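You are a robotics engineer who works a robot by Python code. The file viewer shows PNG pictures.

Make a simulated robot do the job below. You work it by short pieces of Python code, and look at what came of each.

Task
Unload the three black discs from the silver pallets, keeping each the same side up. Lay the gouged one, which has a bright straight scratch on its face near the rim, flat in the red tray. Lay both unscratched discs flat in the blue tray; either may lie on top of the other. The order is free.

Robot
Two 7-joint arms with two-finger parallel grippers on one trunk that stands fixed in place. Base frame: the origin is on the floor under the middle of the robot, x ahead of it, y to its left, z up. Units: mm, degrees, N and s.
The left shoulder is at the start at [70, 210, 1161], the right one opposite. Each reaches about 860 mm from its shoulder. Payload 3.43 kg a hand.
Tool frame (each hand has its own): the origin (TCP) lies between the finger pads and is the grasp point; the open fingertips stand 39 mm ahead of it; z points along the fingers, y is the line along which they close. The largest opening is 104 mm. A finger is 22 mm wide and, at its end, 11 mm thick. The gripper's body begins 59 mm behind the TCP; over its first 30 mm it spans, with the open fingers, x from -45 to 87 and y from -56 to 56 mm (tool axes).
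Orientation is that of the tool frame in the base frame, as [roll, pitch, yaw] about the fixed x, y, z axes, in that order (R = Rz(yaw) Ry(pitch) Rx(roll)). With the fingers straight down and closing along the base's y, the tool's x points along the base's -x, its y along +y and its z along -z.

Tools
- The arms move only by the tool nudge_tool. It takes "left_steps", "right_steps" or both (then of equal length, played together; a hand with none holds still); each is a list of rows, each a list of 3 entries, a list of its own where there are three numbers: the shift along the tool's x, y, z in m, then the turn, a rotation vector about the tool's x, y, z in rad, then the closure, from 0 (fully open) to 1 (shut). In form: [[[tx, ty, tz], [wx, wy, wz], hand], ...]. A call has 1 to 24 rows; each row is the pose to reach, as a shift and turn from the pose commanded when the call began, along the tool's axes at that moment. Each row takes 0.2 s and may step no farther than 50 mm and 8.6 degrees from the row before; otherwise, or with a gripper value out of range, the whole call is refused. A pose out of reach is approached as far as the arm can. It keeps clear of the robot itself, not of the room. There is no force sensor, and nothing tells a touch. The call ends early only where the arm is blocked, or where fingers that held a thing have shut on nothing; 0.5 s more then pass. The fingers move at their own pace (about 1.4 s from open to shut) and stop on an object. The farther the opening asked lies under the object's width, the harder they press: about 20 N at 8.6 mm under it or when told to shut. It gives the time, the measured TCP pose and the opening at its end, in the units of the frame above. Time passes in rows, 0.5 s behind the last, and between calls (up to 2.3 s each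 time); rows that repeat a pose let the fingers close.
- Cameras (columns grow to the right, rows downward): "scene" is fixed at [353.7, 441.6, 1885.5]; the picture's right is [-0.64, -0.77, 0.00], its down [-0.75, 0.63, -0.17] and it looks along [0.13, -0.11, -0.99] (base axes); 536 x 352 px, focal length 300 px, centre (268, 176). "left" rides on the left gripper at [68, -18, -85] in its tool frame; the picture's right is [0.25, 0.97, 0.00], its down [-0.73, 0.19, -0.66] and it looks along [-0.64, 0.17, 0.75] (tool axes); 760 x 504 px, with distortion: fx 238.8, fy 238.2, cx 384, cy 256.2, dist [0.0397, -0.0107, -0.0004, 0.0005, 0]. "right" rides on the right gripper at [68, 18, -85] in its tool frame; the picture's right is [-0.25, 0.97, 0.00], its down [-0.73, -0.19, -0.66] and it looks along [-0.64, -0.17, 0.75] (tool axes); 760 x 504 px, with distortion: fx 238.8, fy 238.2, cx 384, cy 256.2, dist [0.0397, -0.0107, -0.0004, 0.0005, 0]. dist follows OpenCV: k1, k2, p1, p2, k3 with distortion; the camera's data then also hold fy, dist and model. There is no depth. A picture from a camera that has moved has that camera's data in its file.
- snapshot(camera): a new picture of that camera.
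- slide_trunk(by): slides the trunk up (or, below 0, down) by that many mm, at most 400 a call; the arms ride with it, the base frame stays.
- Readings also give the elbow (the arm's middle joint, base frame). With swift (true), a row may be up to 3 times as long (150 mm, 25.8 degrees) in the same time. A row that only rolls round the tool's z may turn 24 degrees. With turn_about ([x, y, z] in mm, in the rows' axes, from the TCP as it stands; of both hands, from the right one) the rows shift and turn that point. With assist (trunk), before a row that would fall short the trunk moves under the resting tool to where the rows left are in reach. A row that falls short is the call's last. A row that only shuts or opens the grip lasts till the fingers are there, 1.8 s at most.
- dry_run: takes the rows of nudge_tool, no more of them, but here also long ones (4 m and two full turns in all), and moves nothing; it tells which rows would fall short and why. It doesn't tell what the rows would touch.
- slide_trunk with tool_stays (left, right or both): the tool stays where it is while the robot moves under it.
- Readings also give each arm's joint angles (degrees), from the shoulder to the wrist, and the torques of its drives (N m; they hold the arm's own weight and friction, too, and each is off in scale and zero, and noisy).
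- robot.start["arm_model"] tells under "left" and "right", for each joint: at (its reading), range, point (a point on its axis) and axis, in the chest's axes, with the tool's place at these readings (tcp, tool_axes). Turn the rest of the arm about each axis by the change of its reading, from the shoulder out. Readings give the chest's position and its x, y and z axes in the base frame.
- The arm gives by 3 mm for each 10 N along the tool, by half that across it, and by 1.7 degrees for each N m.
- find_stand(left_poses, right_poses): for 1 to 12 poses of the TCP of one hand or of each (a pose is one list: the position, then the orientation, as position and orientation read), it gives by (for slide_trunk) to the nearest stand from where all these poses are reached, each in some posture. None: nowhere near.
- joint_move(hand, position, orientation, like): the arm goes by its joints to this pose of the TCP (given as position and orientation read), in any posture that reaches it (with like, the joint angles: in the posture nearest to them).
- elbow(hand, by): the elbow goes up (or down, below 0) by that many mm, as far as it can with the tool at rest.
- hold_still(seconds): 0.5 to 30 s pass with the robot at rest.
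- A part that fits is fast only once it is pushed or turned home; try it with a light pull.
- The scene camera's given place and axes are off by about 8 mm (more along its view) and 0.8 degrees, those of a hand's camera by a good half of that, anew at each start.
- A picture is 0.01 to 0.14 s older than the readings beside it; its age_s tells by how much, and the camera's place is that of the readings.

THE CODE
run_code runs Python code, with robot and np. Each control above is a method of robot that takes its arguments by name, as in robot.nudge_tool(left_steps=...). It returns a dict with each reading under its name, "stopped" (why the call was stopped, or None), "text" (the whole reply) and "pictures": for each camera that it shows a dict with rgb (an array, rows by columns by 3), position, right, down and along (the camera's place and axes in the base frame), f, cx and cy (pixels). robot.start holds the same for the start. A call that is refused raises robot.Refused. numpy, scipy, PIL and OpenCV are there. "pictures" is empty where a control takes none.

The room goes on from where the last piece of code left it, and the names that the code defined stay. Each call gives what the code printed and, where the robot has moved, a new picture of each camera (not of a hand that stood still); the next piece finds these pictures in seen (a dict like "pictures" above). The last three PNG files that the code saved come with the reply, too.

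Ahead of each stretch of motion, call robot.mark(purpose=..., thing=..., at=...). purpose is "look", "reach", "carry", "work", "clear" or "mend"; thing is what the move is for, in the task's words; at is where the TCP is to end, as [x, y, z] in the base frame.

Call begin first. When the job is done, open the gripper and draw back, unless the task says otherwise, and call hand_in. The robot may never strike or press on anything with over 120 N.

Request:
begin()

```text
The code runs in /workdir/runs/start0.
time: 0.0
left_position: [344.9, 455.4, 1113.8]
left_orientation: [-179.9, -0.2, -180.0]
left_gripper_width: 104.0
left_joint angles: [-0.2, 131.6, 5.8, 113.8, -74.8, 39.5, 121.6]
left_joint torques: [7.27, 12.52, 4.66, -3.97, -0.15, -0.12, 0.09]
left_elbow: [101.6, 475.2, 1401.3]
right_position: [444.8, 36.6, 1165.1]
right_orientation: [-179.9, 0.1, -179.9]
right_gripper_width: 104.0
right_joint angles: [136.1, -0.7, -101.3, 84.3, -83.7, 46.9, 173.0]
right_joint torques: [14.38, 4.81, 4.76, -5.3, -0.09, 0.03, 0.26]
right_elbow: [320.1, -176.6, 1413.1]
trunk travel left (down, up): [-655.0, 285.0]
chest position: [3.5, 2.6, 1160.6]
chest axes: [[1.0, 0.0004, -0.0029], [-0.0004, 1.0, -0.0021], [0.0029, 0.0021, 1.0]]
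at 0 s; pictures: scene, right, left
```

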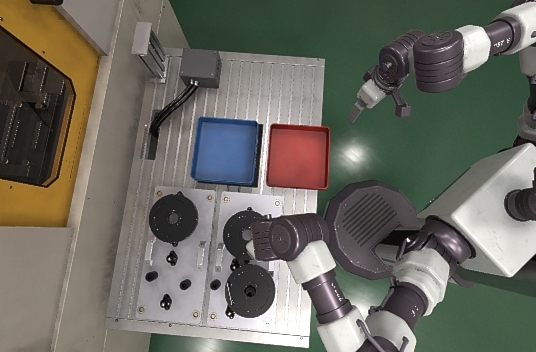

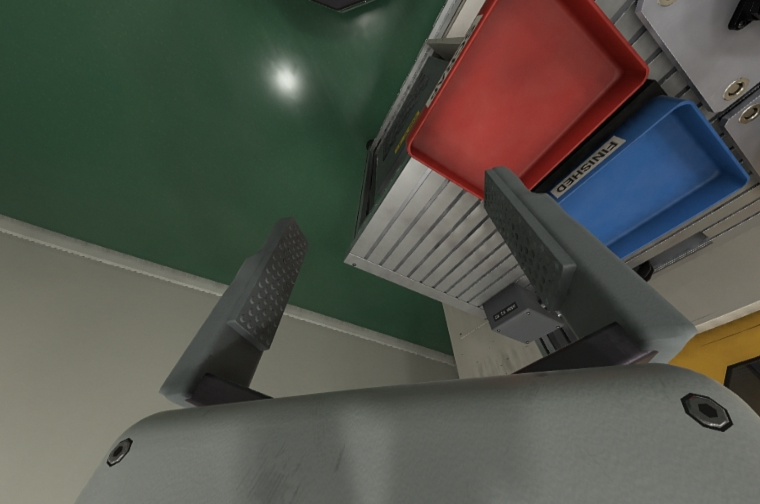

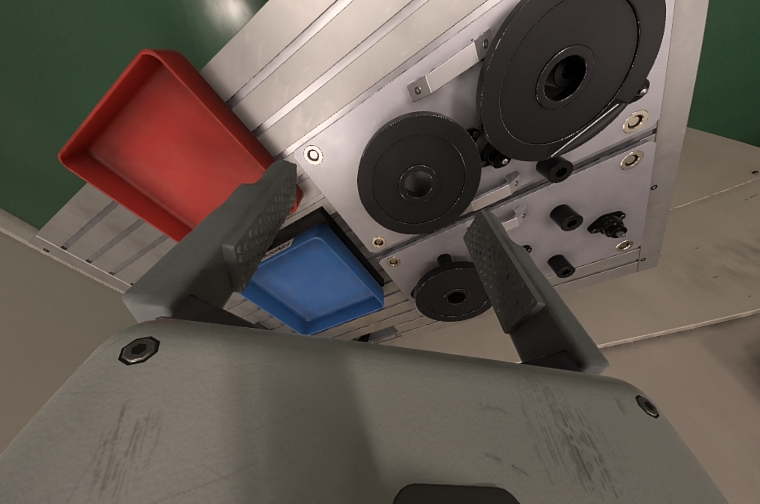

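```python
import numpy as np, cv2
from PIL import Image
S=robot.start
print(S.keys())
for k,v in S['pictures'].items():
    print(k,{a:b for a,b in v.items() if a!='rgb'})
print(S['arm_model'])
def crop(p,box,sc,name):
    im=Image.fromarray(p['rgb'] if isinstance(p,dict) else p).crop(box)
    im=im.resize((int(im.width*sc),int(im.height*sc)),Image.BICUBIC); im.save(name)
crop(S['pictures']['scene'],(100,100,350,352),5,'a.png')
crop(S['pictures']['left'],(340,0,700,330),3.6,'b.png')
```

```text
dict_keys(['stopped', 'text', 'time', 'left_position', 'left_orientation', 'left_gripper_width', 'left_joint angles', 'left_joint torques', 'left_elbow', 'right_position', 'right_orientation', 'right_gripper_width', 'right_joint angles', 'right_joint torques', 'right_elbow', 'trunk travel left (down, up)', 'chest position', 'chest axes', 'pictures', 'arm_model'])
scene {'position': array([ 353.7,  441.6, 1885.5]), 'right': array([-0.6435, -0.7654,  0.    ]), 'down': array([-0.7544,  0.6342, -0.1693]), 'along': array([ 0.1296, -0.1089, -0.9856]), 'f': 299.8, 'cx': 268.0, 'cy': 176.0, 'age_s': 0.056}
right {'position': array([ 377.5,   53.6, 1249.8]), 'right': array([ 2.525e-01,  9.676e-01, -9.000e-04]), 'down': array([ 0.7294, -0.1897,  0.6572]), 'along': array([ 0.6358, -0.1666, -0.7536]), 'f': 238.8, 'cx': 384.0, 'cy': 256.2, 'fy': 238.2, 'dist': array([ 0.0397, -0.0107, -0.0004,  0.0005,  0.    ]), 'model': 'radial', 'age_s': 0.049}
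left {'position': array([ 276.4,  438.6, 1198.2]), 'right': array([-0.2532,  0.9675, -0.0016]), 'down': array([0.7301, 0.1922, 0.6558]), 'along': array([ 0.6347,  0.1648, -0.7549]), 'f': 238.8, 'cx': 384.0, 'cy': 256.2, 'fy': 238.2, 'dist': array([ 0.0397, -0.0107, -0.0004,  0.0005,  0.    ]), 'model': 'radial', 'age_s': 0.049}
{'left': {'at': [-0.16, 131.63, 5.8, 113.78, -74.77, 39.46, 121.61], 'range': [[-66.0, 170.0], [-23.0, 147.0], [-147.0, 147.0], [2.0, 144.0], [-84.0, 84.0], [-115.0, 115.0], [-172.0, 172.0]], 'point': [[66.6, 136.4, 0.7], [66.6, 207.1, 0.9], [66.6, 286.6, 71.8], [96.7, 470.0, 239.6], [312.0, 409.0, 214.5], [337.5, 450.2, 156.3], [337.8, 450.4, 101.3]], 'axis': [[0.0, -1.0, -0.0021], [1.0, 0.0, 0.0001], [0.0001, -0.7461, -0.6658], [0.1011, 0.6624, -0.7423], [-0.4011, -0.6556, -0.6397], [-0.8519, 0.5237, -0.0025], [-0.005, -0.0033, 1.0]], 'slides': [False, False, False, False, False, False, False], 'tcp': [338.5, 450.9, -43.2], 'tool_axes': [[-1.0, -0.0005, -0.005], [-0.0005, 1.0, 0.0033], [0.005, 0.0033, -1.0]]}, 'right': {'at': [136.11, -0.67, -101.33, 84.35, -83.67, 46.87, 172.96], 'range': [[-66.0, 170.0], [-23.0, 147.0], [-147.0, 147.0], [2.0, 144.0], [-84.0, 84.0], [-115.0, 115.0], [-172.0, 172.0]], 'point': [[66.6, -141.3, 0.1], [66.6, -211.9, 0.0], [140.2, -210.9, 77.0], [316.1, -178.6, 252.3], [381.5, 36.8, 258.9], [436.6, 30.2, 207.4], [436.9, 30.5, 152.4]], 'axis': [[0.0, -1.0, -0.0021], [0.7227, 0.0014, -0.6912], [0.6911, 0.0102, 0.7227], [-0.7102, 0.1951, 0.6764], [0.6745, -0.0865, 0.7332], [0.122, 0.9925, 0.0048], [0.0055, 0.0042, -1.0]], 'slides': [False, False, False, False, False, False, False], 'tcp': [437.7, 31.1, 7.9], 'tool_axes': [[-1.0, -0.0006, -0.0055], [-0.0006, 1.0, 0.0042], [0.0055, 0.0042, -1.0]]}}
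at 0 s; pictures: a.png, b.png
```

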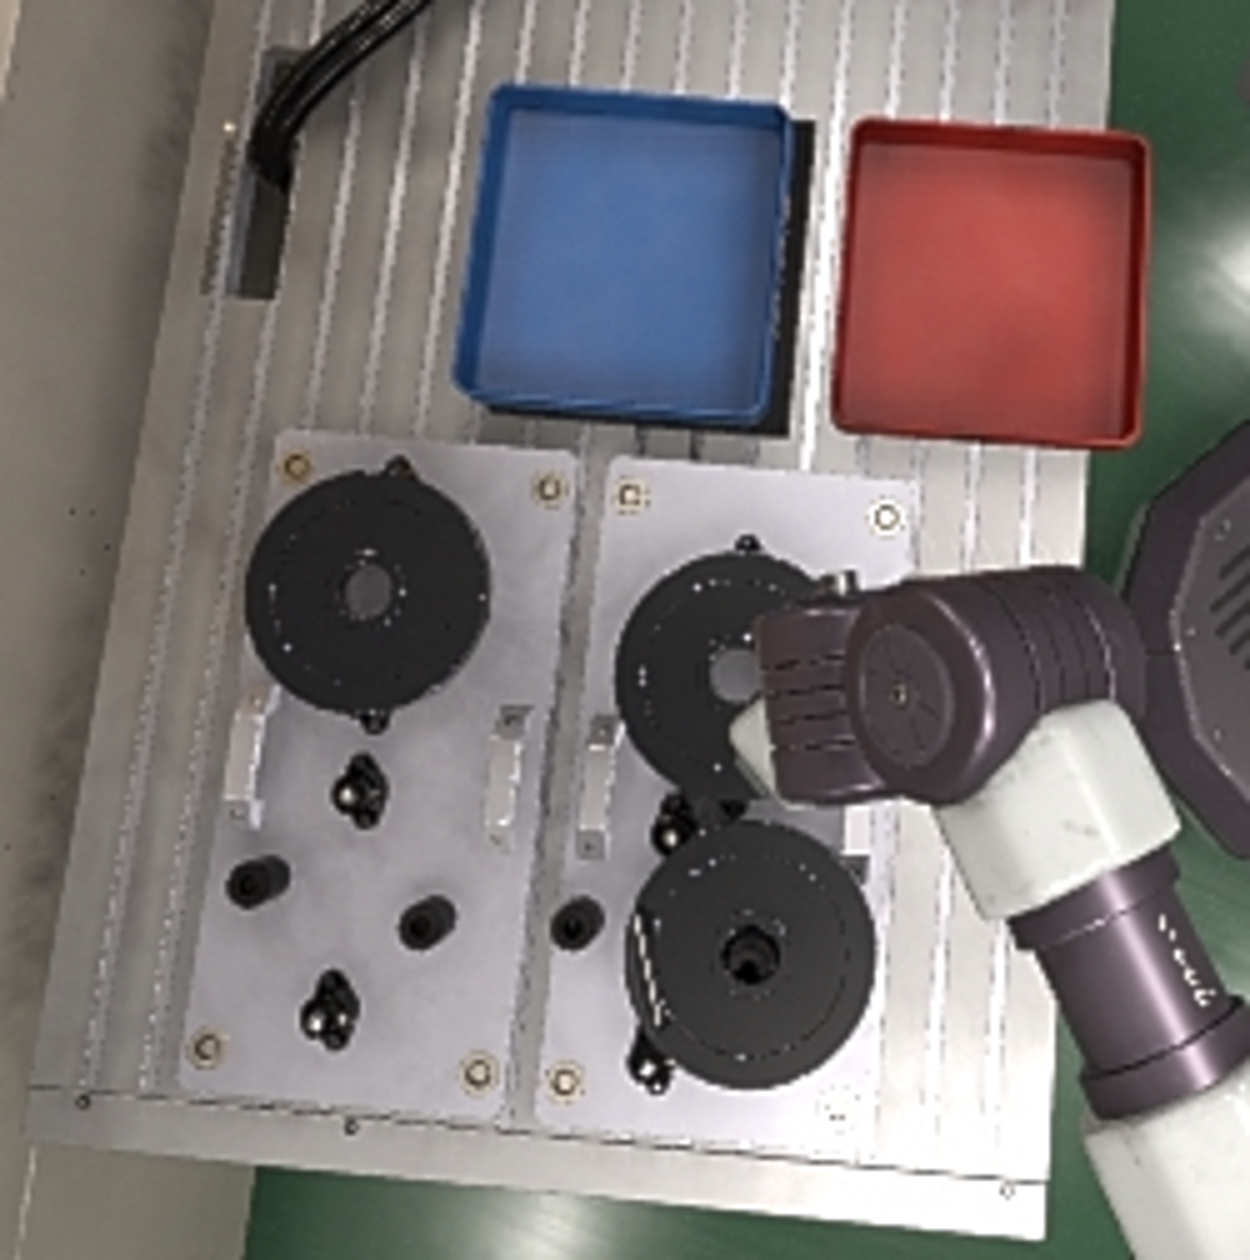

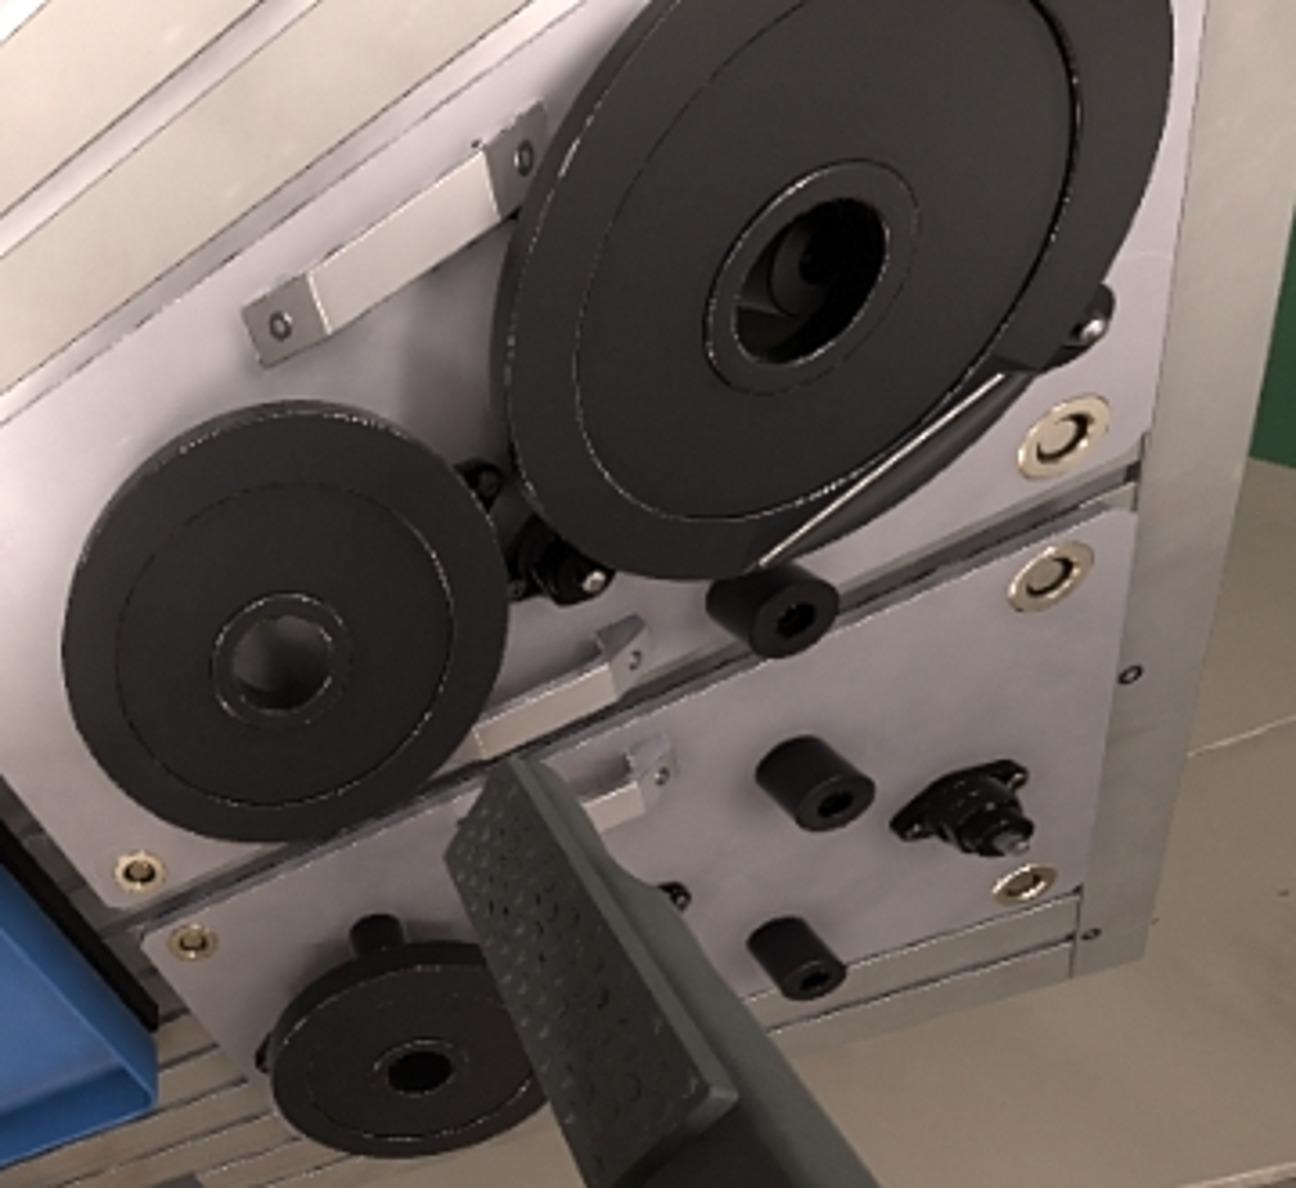

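```python
from scipy.spatial.transform import Rotation as Rot
def ray(p,uv):
    uv=np.array(uv,float)
    if 'dist' in p:
        K=np.array([[p['f'],0,p['cx']],[0,p['fy'],p['cy']],[0,0,1]])
        n=cv2.undistortPoints(uv.reshape(1,1,2),K,np.array(p['dist'],float)).ravel()
    else: n=np.array([(uv[0]-p['cx'])/p['f'],(uv[1]-p['cy'])/p['f']])
    d=n[0]*np.array(p['right'])+n[1]*np.array(p['down'])+np.array(p['along'])
    return np.array(p['position'],float),d/np.linalg.norm(d)
def tri(*obs):
    A=np.zeros((3,3));b=np.zeros(3);R=[]
    for p,uv in obs:
        o,d=ray(p,uv);M=np.eye(3)-np.outer(d,d);A+=M;b+=M@o;R.append((o,M))
    X=np.linalg.solve(A,b)
    return X.round(1),[round(float(np.linalg.norm(M@(X-o))),1) for o,M in R]
def onz(p,uv,z):
    o,d=ray(p,uv);return o+d*(z-o[2])/d[2]
def proj(p,X):
    X=np.atleast_2d(np.array(X,float))-np.array(p['position'])
    c=np.stack([X@np.array(p['right']),X@np.array(p['down']),X@np.array(p['along'])],1)
    if 'dist' in p:
        K=np.array([[p['f'],0,p['cx']],[0,p['fy'],p['cy']],[0,0,1]])
        return cv2.projectPoints(c,np.zeros(3),np.zeros(3),K,np.array(p['dist'],float))[0].reshape(-1,2)
    return np.stack([p['cx']+p['f']*c[:,0]/c[:,2],p['cy']+p['f']*c[:,1]/c[:,2]],1)
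P0=S['pictures'];sc=P0['scene'];L=P0['left'];Rr=P0['right']
a=lambda x,y:(100+x/5-.5,100+y/5-.5)
b=lambda x,y:(340+x/3.6-.5,y/3.6-.5)
for n,s,l in [('bush R pallet far-left',a(565,1081),b(1064,436)),('bush L pallet',a(478,1074),b(1050,576)),('bush L2',a(207,1048),b(1024,883)),('bushR top',a(630,495),b(139,872)),('bushL top',a(549,489),b(191,942)),('bushR tr',a(886,517),(313.5,155)),
  ('gouged bore',a(751,955),b(812,280)),('disc2 bore',a(735,674),b(283,662)),('disc3 bore',a(369,592),b(420,1071)),('post1',a(573,925),b(793,619)),('post2',a(422,925),b(835,800)),('post3',a(247,885),b(815,976)),('screw',a(350,1128),b(1130,673)),('screw2',a(83,1102),b(1091,934)),('pin',a(317,1020),b(1012,843))]:
    print(n,tri((sc,s),(L,l)))
crop(L,(30,30,400,350),3.4,'a.png')
crop(Rr,(390,0,760,300),3.4,'b.png')
crop(sc,(180,100,340,200),8,'c.png')
```

```text
bush R pallet far-left (array([261.9, 757.2, 858.4]), [7.5, 7.5])
bush L pallet (array([301.1, 797.2, 857.1]), [7.4, 7.4])
bush L2 (array([425.1, 921.6, 855.3]), [6.4, 6.4])
bushR top (array([519.9, 490.4, 874.1]), [1.0, 1.0])
bushL top (array([559.2, 528.7, 871. ]), [0.3, 0.3])
bushR tr (array([398.8, 372.1, 880. ]), [5.3, 5.3])
gouged bore (array([250.9, 606.4, 919. ]), [6.9, 6.9])
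disc2 bore (array([380.9, 506.3, 933.3]), [0.1, 0.1])
disc3 bore (array([572.5, 652.4, 918.5]), [1.7, 1.7])
post1 (array([332.3, 683. , 898.3]), [5.1, 5.1])
post2 (array([393. , 756.9, 894.1]), [4.8, 4.8])
post3 (array([483.8, 828.8, 889.2]), [4.4, 4.4])
screw (array([327.6, 888.3, 837. ]), [7.6, 7.6])
screw2 (array([ 452. , 1011.3,  837.8]), [7.1, 7.1])
pin (array([391.2, 840.6, 896.2]), [5.8, 5.8])
at 0 s; pictures: a.png, b.png, c.png
```

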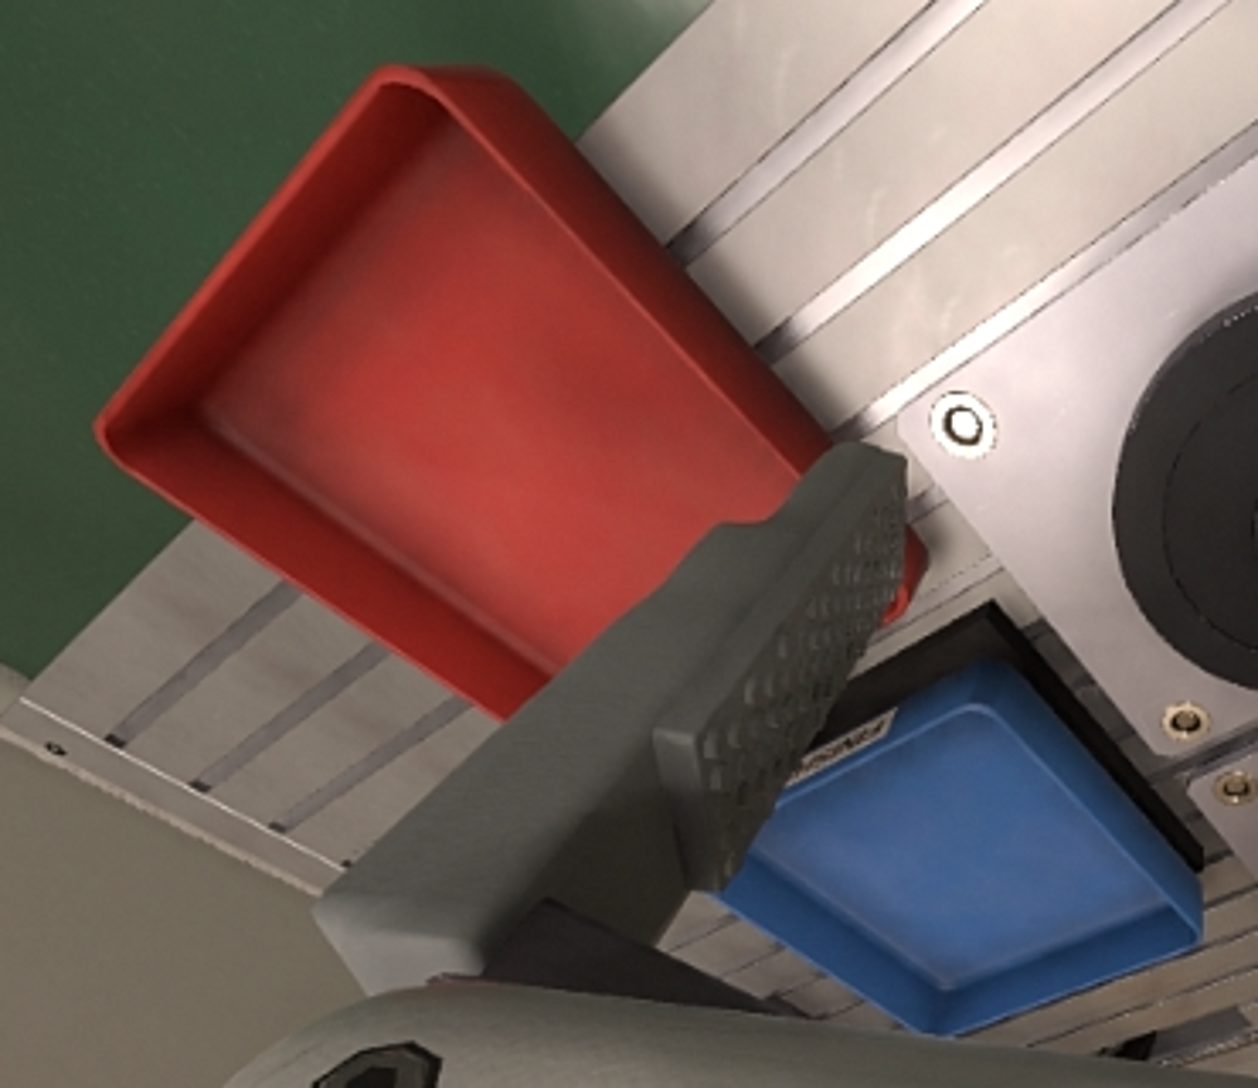

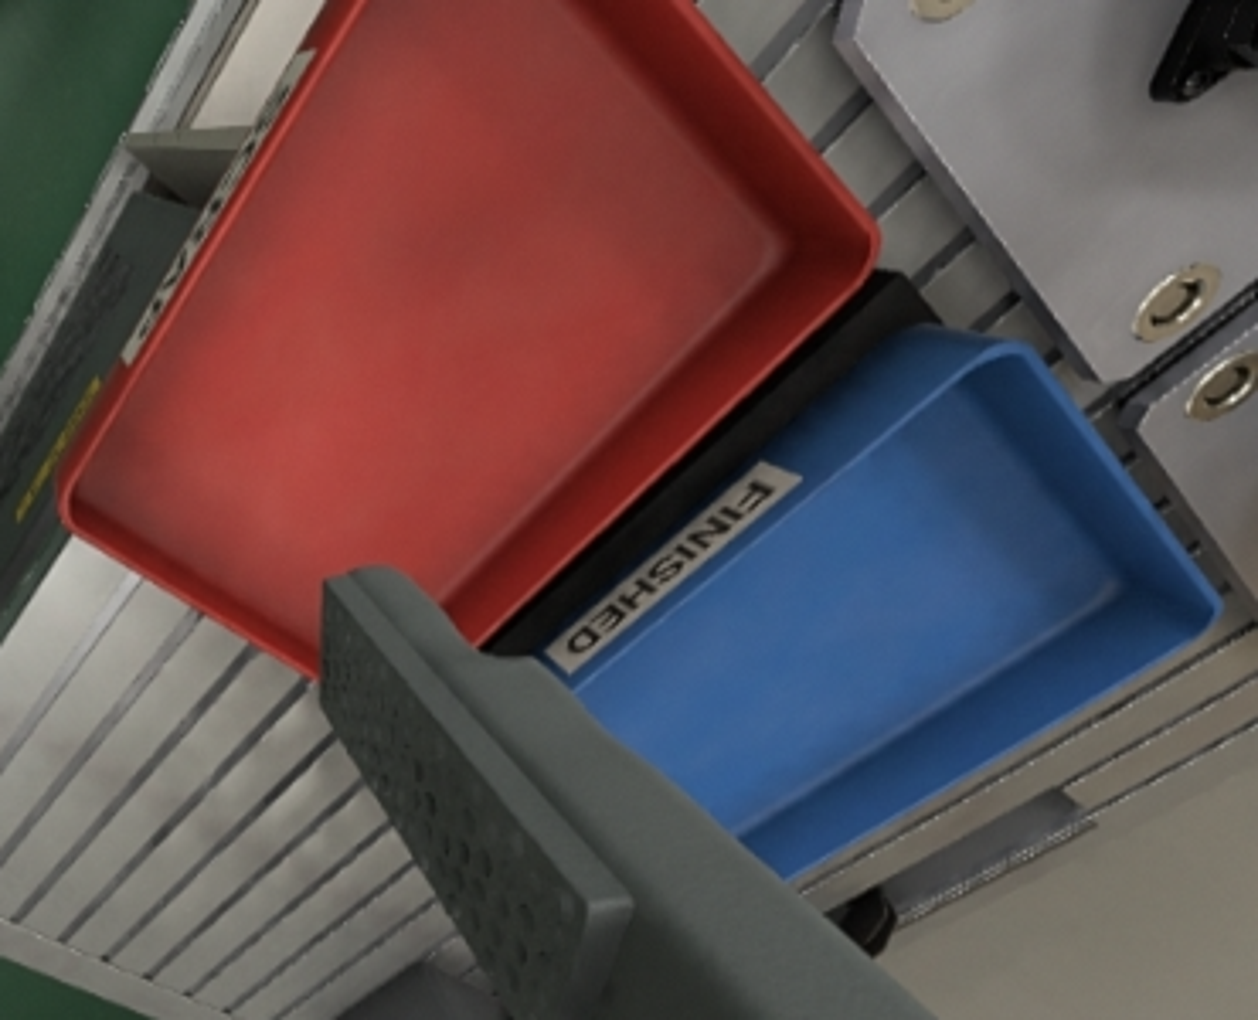

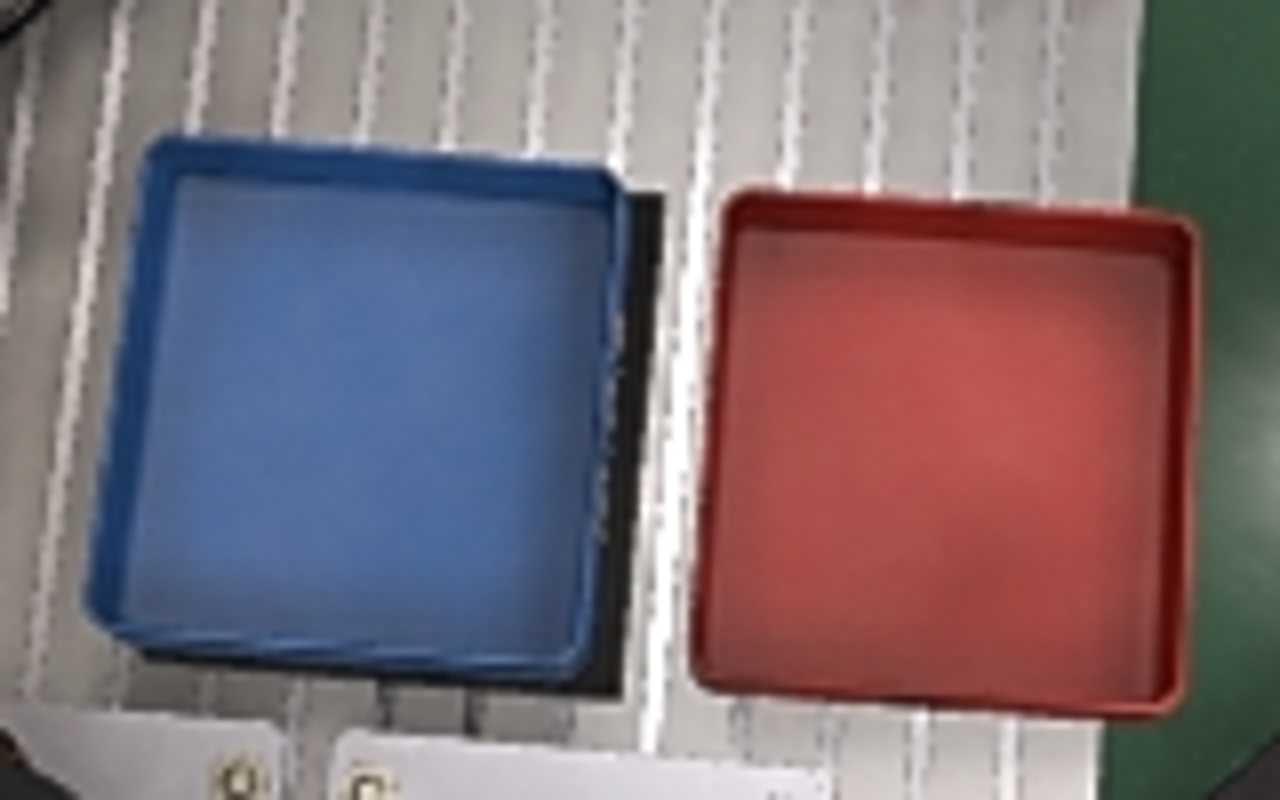

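```python
def cropg(p,box,sc,name,g=0.5):
    arr=(p['rgb'] if isinstance(p,dict) else p)
    arr=(255*(arr/255.)**g).astype(np.uint8)
    crop(arr,box,sc,name)
L2=robot.snapshot(camera='left')['pictures']['left']
cropg(L,(470,0,680,190),6,'a.png')
cropg(L,(350,100,530,330),5.5,'b.png')
cropg(sc,(135,180,290,335),8,'c.png')
```

```text
at 0 s; pictures: a.png, b.png, c.png
```

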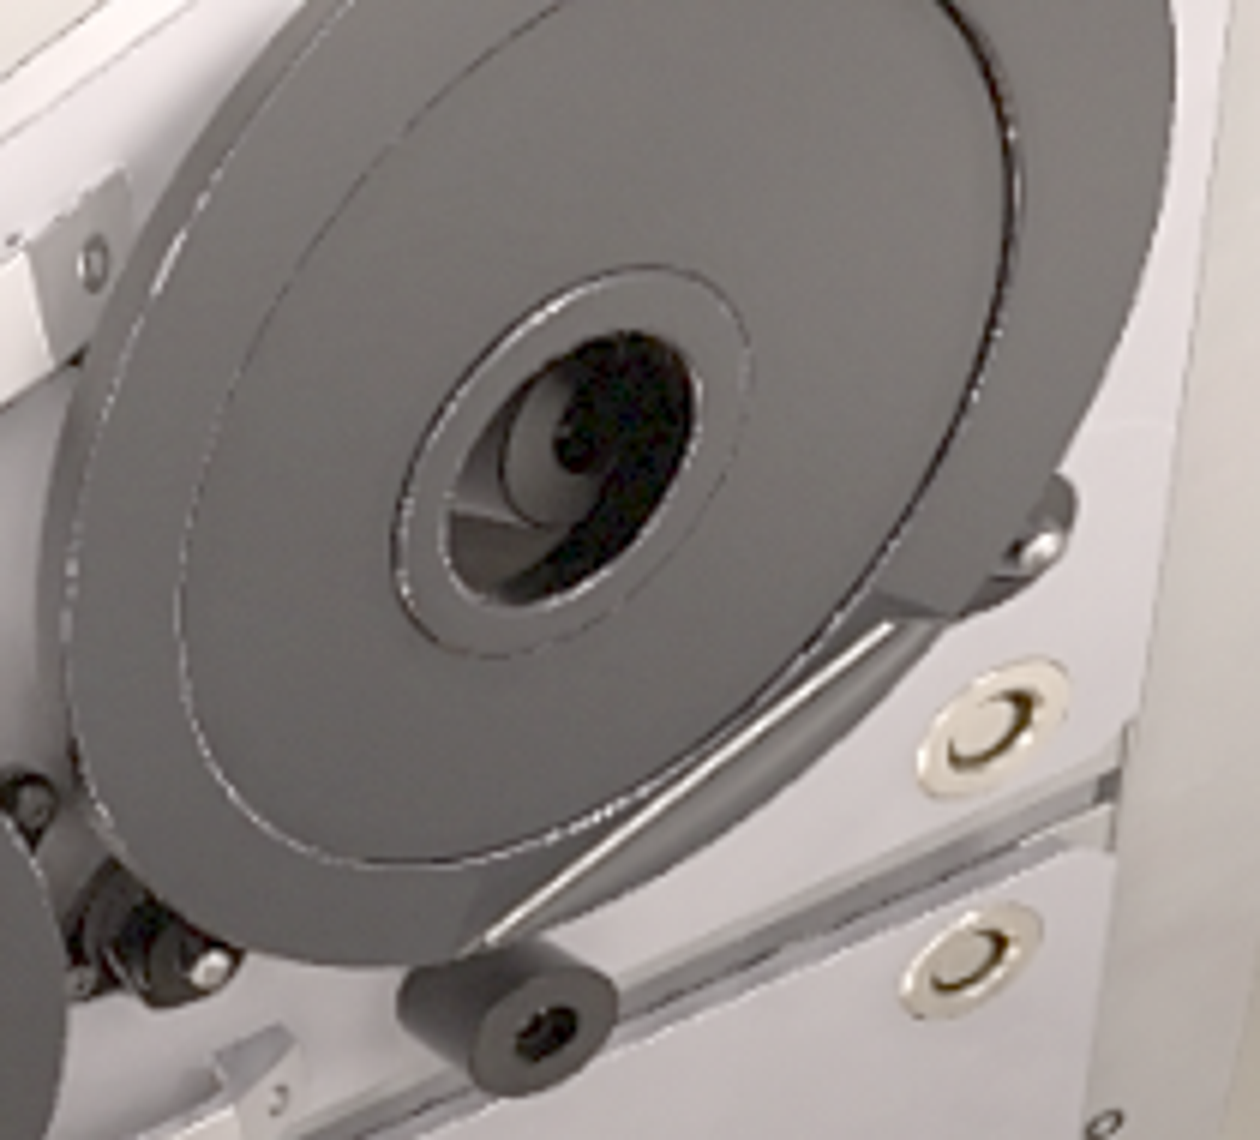

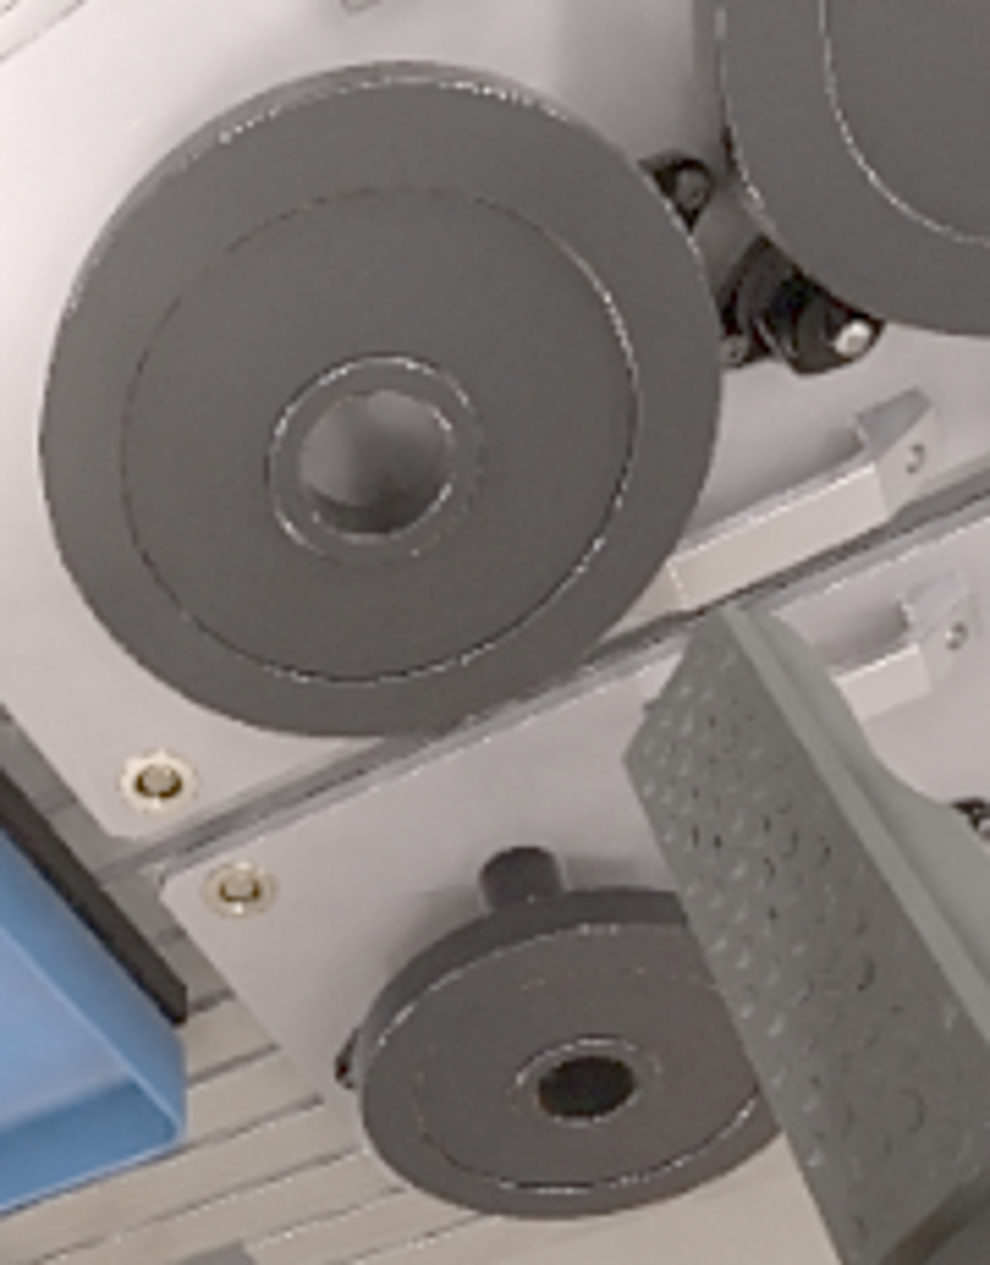

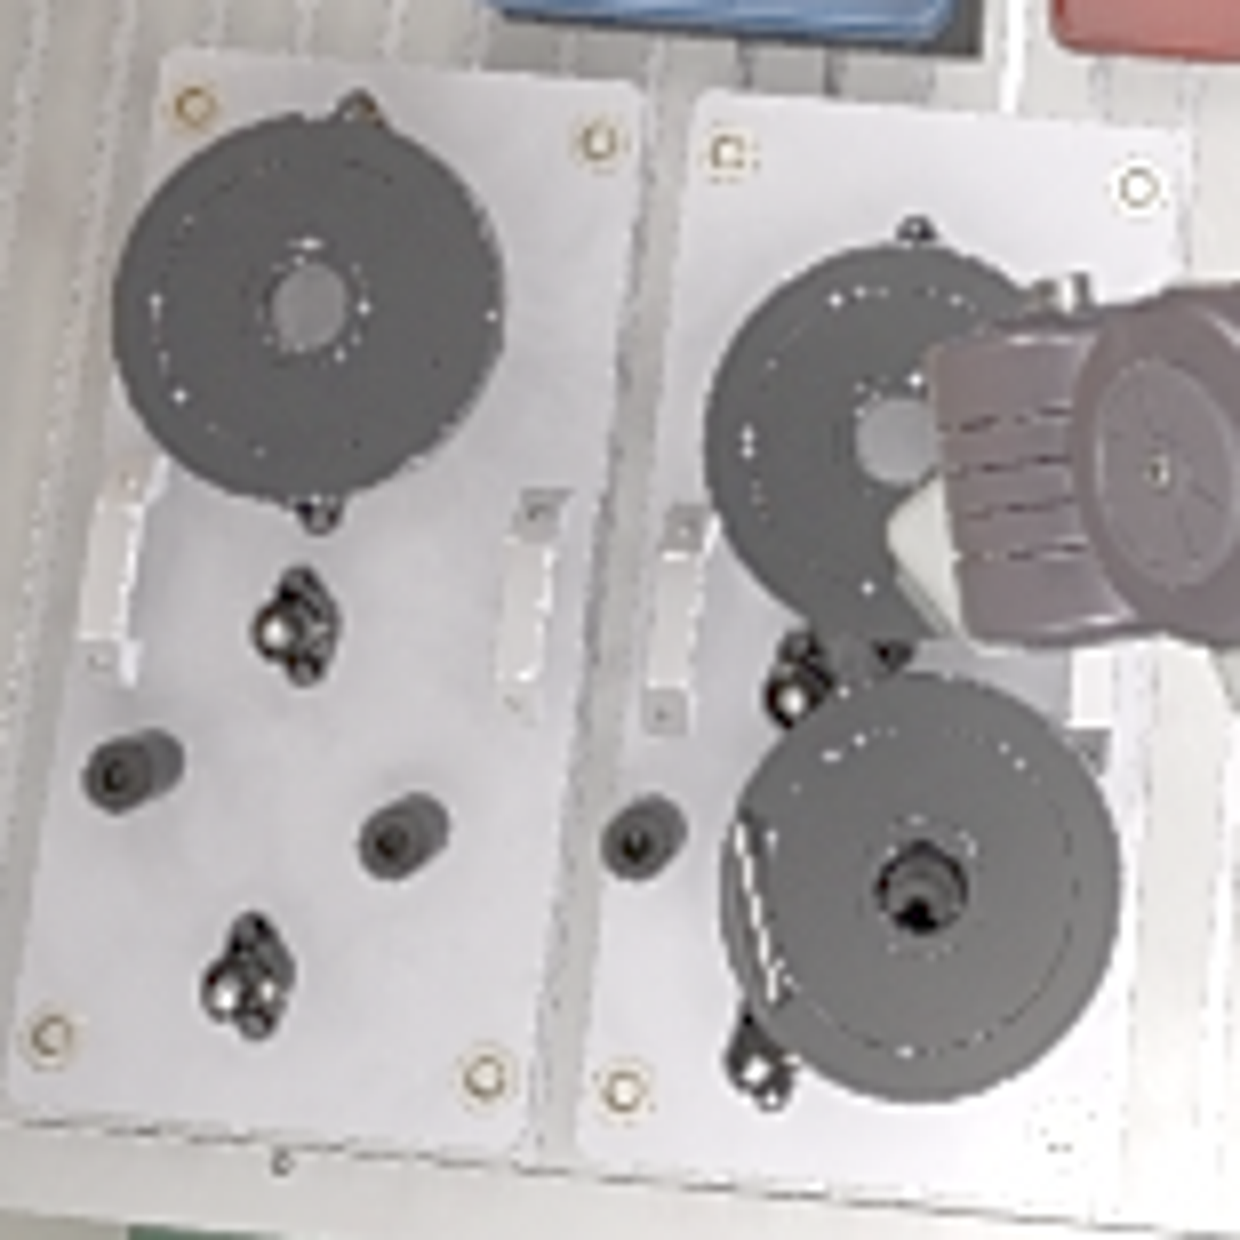

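```python
from scipy.optimize import least_squares
from scipy.ndimage import map_coordinates, gaussian_filter
def cr(x0,y0,s): return lambda pts: np.array([(x0+x/s-.5,y0+y/s-.5) for x,y in pts])
A=cr(470,0,6);B=cr(350,100,5.5);C=cr(135,180,8)
g_out=A([(350,0),(250,125),(175,250),(110,410),(72,570),(68,640),(78,760),(105,830),(170,905),(260,955),(350,967),(430,962),(1000,565),(1050,475),(1120,345),(1160,220),(1176,100),(1171,10)])
g_mid=A([(560,0),(410,125),(310,260),(230,410),(190,520),(180,620),(192,730),(235,805),(310,852),(420,865),(520,850),(640,800),(760,708),(830,630),(900,530),(965,410),(1000,300),(1015,190),(1000,90),(950,5)])
g_bore=A([(450,480),(443,540),(465,590),(510,607),(570,590),(640,530),(685,455),(700,390),(680,345),(630,329),(570,350),(500,410)])
d2_out=B([(40,450),(55,560),(120,660),(220,718),(340,737),(470,717),(590,645),(680,535),(720,400),(705,280),(640,170),(560,112),(470,85),(400,78),(310,95),(230,132),(140,215),(72,310)])
d2_mid=B([(122,460),(140,560),(210,642),(340,682),(470,660),(590,560),(635,430),(615,310),(550,230),(440,190),(330,195),(240,240),(160,330)])
d2_bore=B([(297,470),(320,520),(365,537),(420,522),(452,480),(445,420),(400,392),(345,400),(310,430)])
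def fitc(p,sets,z,tilt=True):
    def res(q):
        n=np.array([q[2],q[3],1.]) if tilt else np.array([0,0,1.]);n/=np.linalg.norm(n);c=np.array([q[0],q[1],z]);r=[]
        for i,s in enumerate(sets):
            for uv in s:
                o,d=ray(p,uv);X=o+d*((c-o)@n)/(d@n);r.append(np.linalg.norm(X-c)-q[4+i])
        return np.r_[r,1e-3*q[2:4]]
    c0=onz(p,sets[-1].mean(0),z)
    s=least_squares(res,[c0[0],c0[1],0,0]+[50]*len(sets))
    return s.x.round(3),np.std(s.fun).round(2)
print(fitc(L,[g_out,g_mid,g_bore],920));print(fitc(L,[g_out,g_mid,g_bore],920,False))
print(fitc(L,[d2_out,d2_mid,d2_bore],920));print(fitc(L,[d2_out,d2_mid,d2_bore],920,False))
```

```text
(array([ 2.59184e+02,  6.04736e+02, -1.00000e-03,  5.00000e-03,
        7.34670e+01,  5.58470e+01,  1.68590e+01]), np.float64(0.53))
(array([259.231, 604.682,  -0.   ,  -0.   ,  73.318,  55.739,  16.833]), np.float64(0.53))
(array([ 3.87773e+02,  5.09935e+02, -9.00000e-03,  4.30000e-02,
        7.42210e+01,  5.68090e+01,  1.73230e+01]), np.float64(0.54))
(array([387.873, 509.458,   0.   ,   0.   ,  73.952,  56.583,  17.219]), np.float64(0.72))
at 0 s; pictures: none, as the robot has not moved
```

```python
cropg(sc,(150,35,335,130),7,'a.png',1.2)
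cropg(Rr,(335,190,575,360),5.4,'b.png',1)
cropg(L,(20,200,180,310),8,'c.png',0.8)
```

```text
at 0 s; pictures: a.png, b.png, c.png
```

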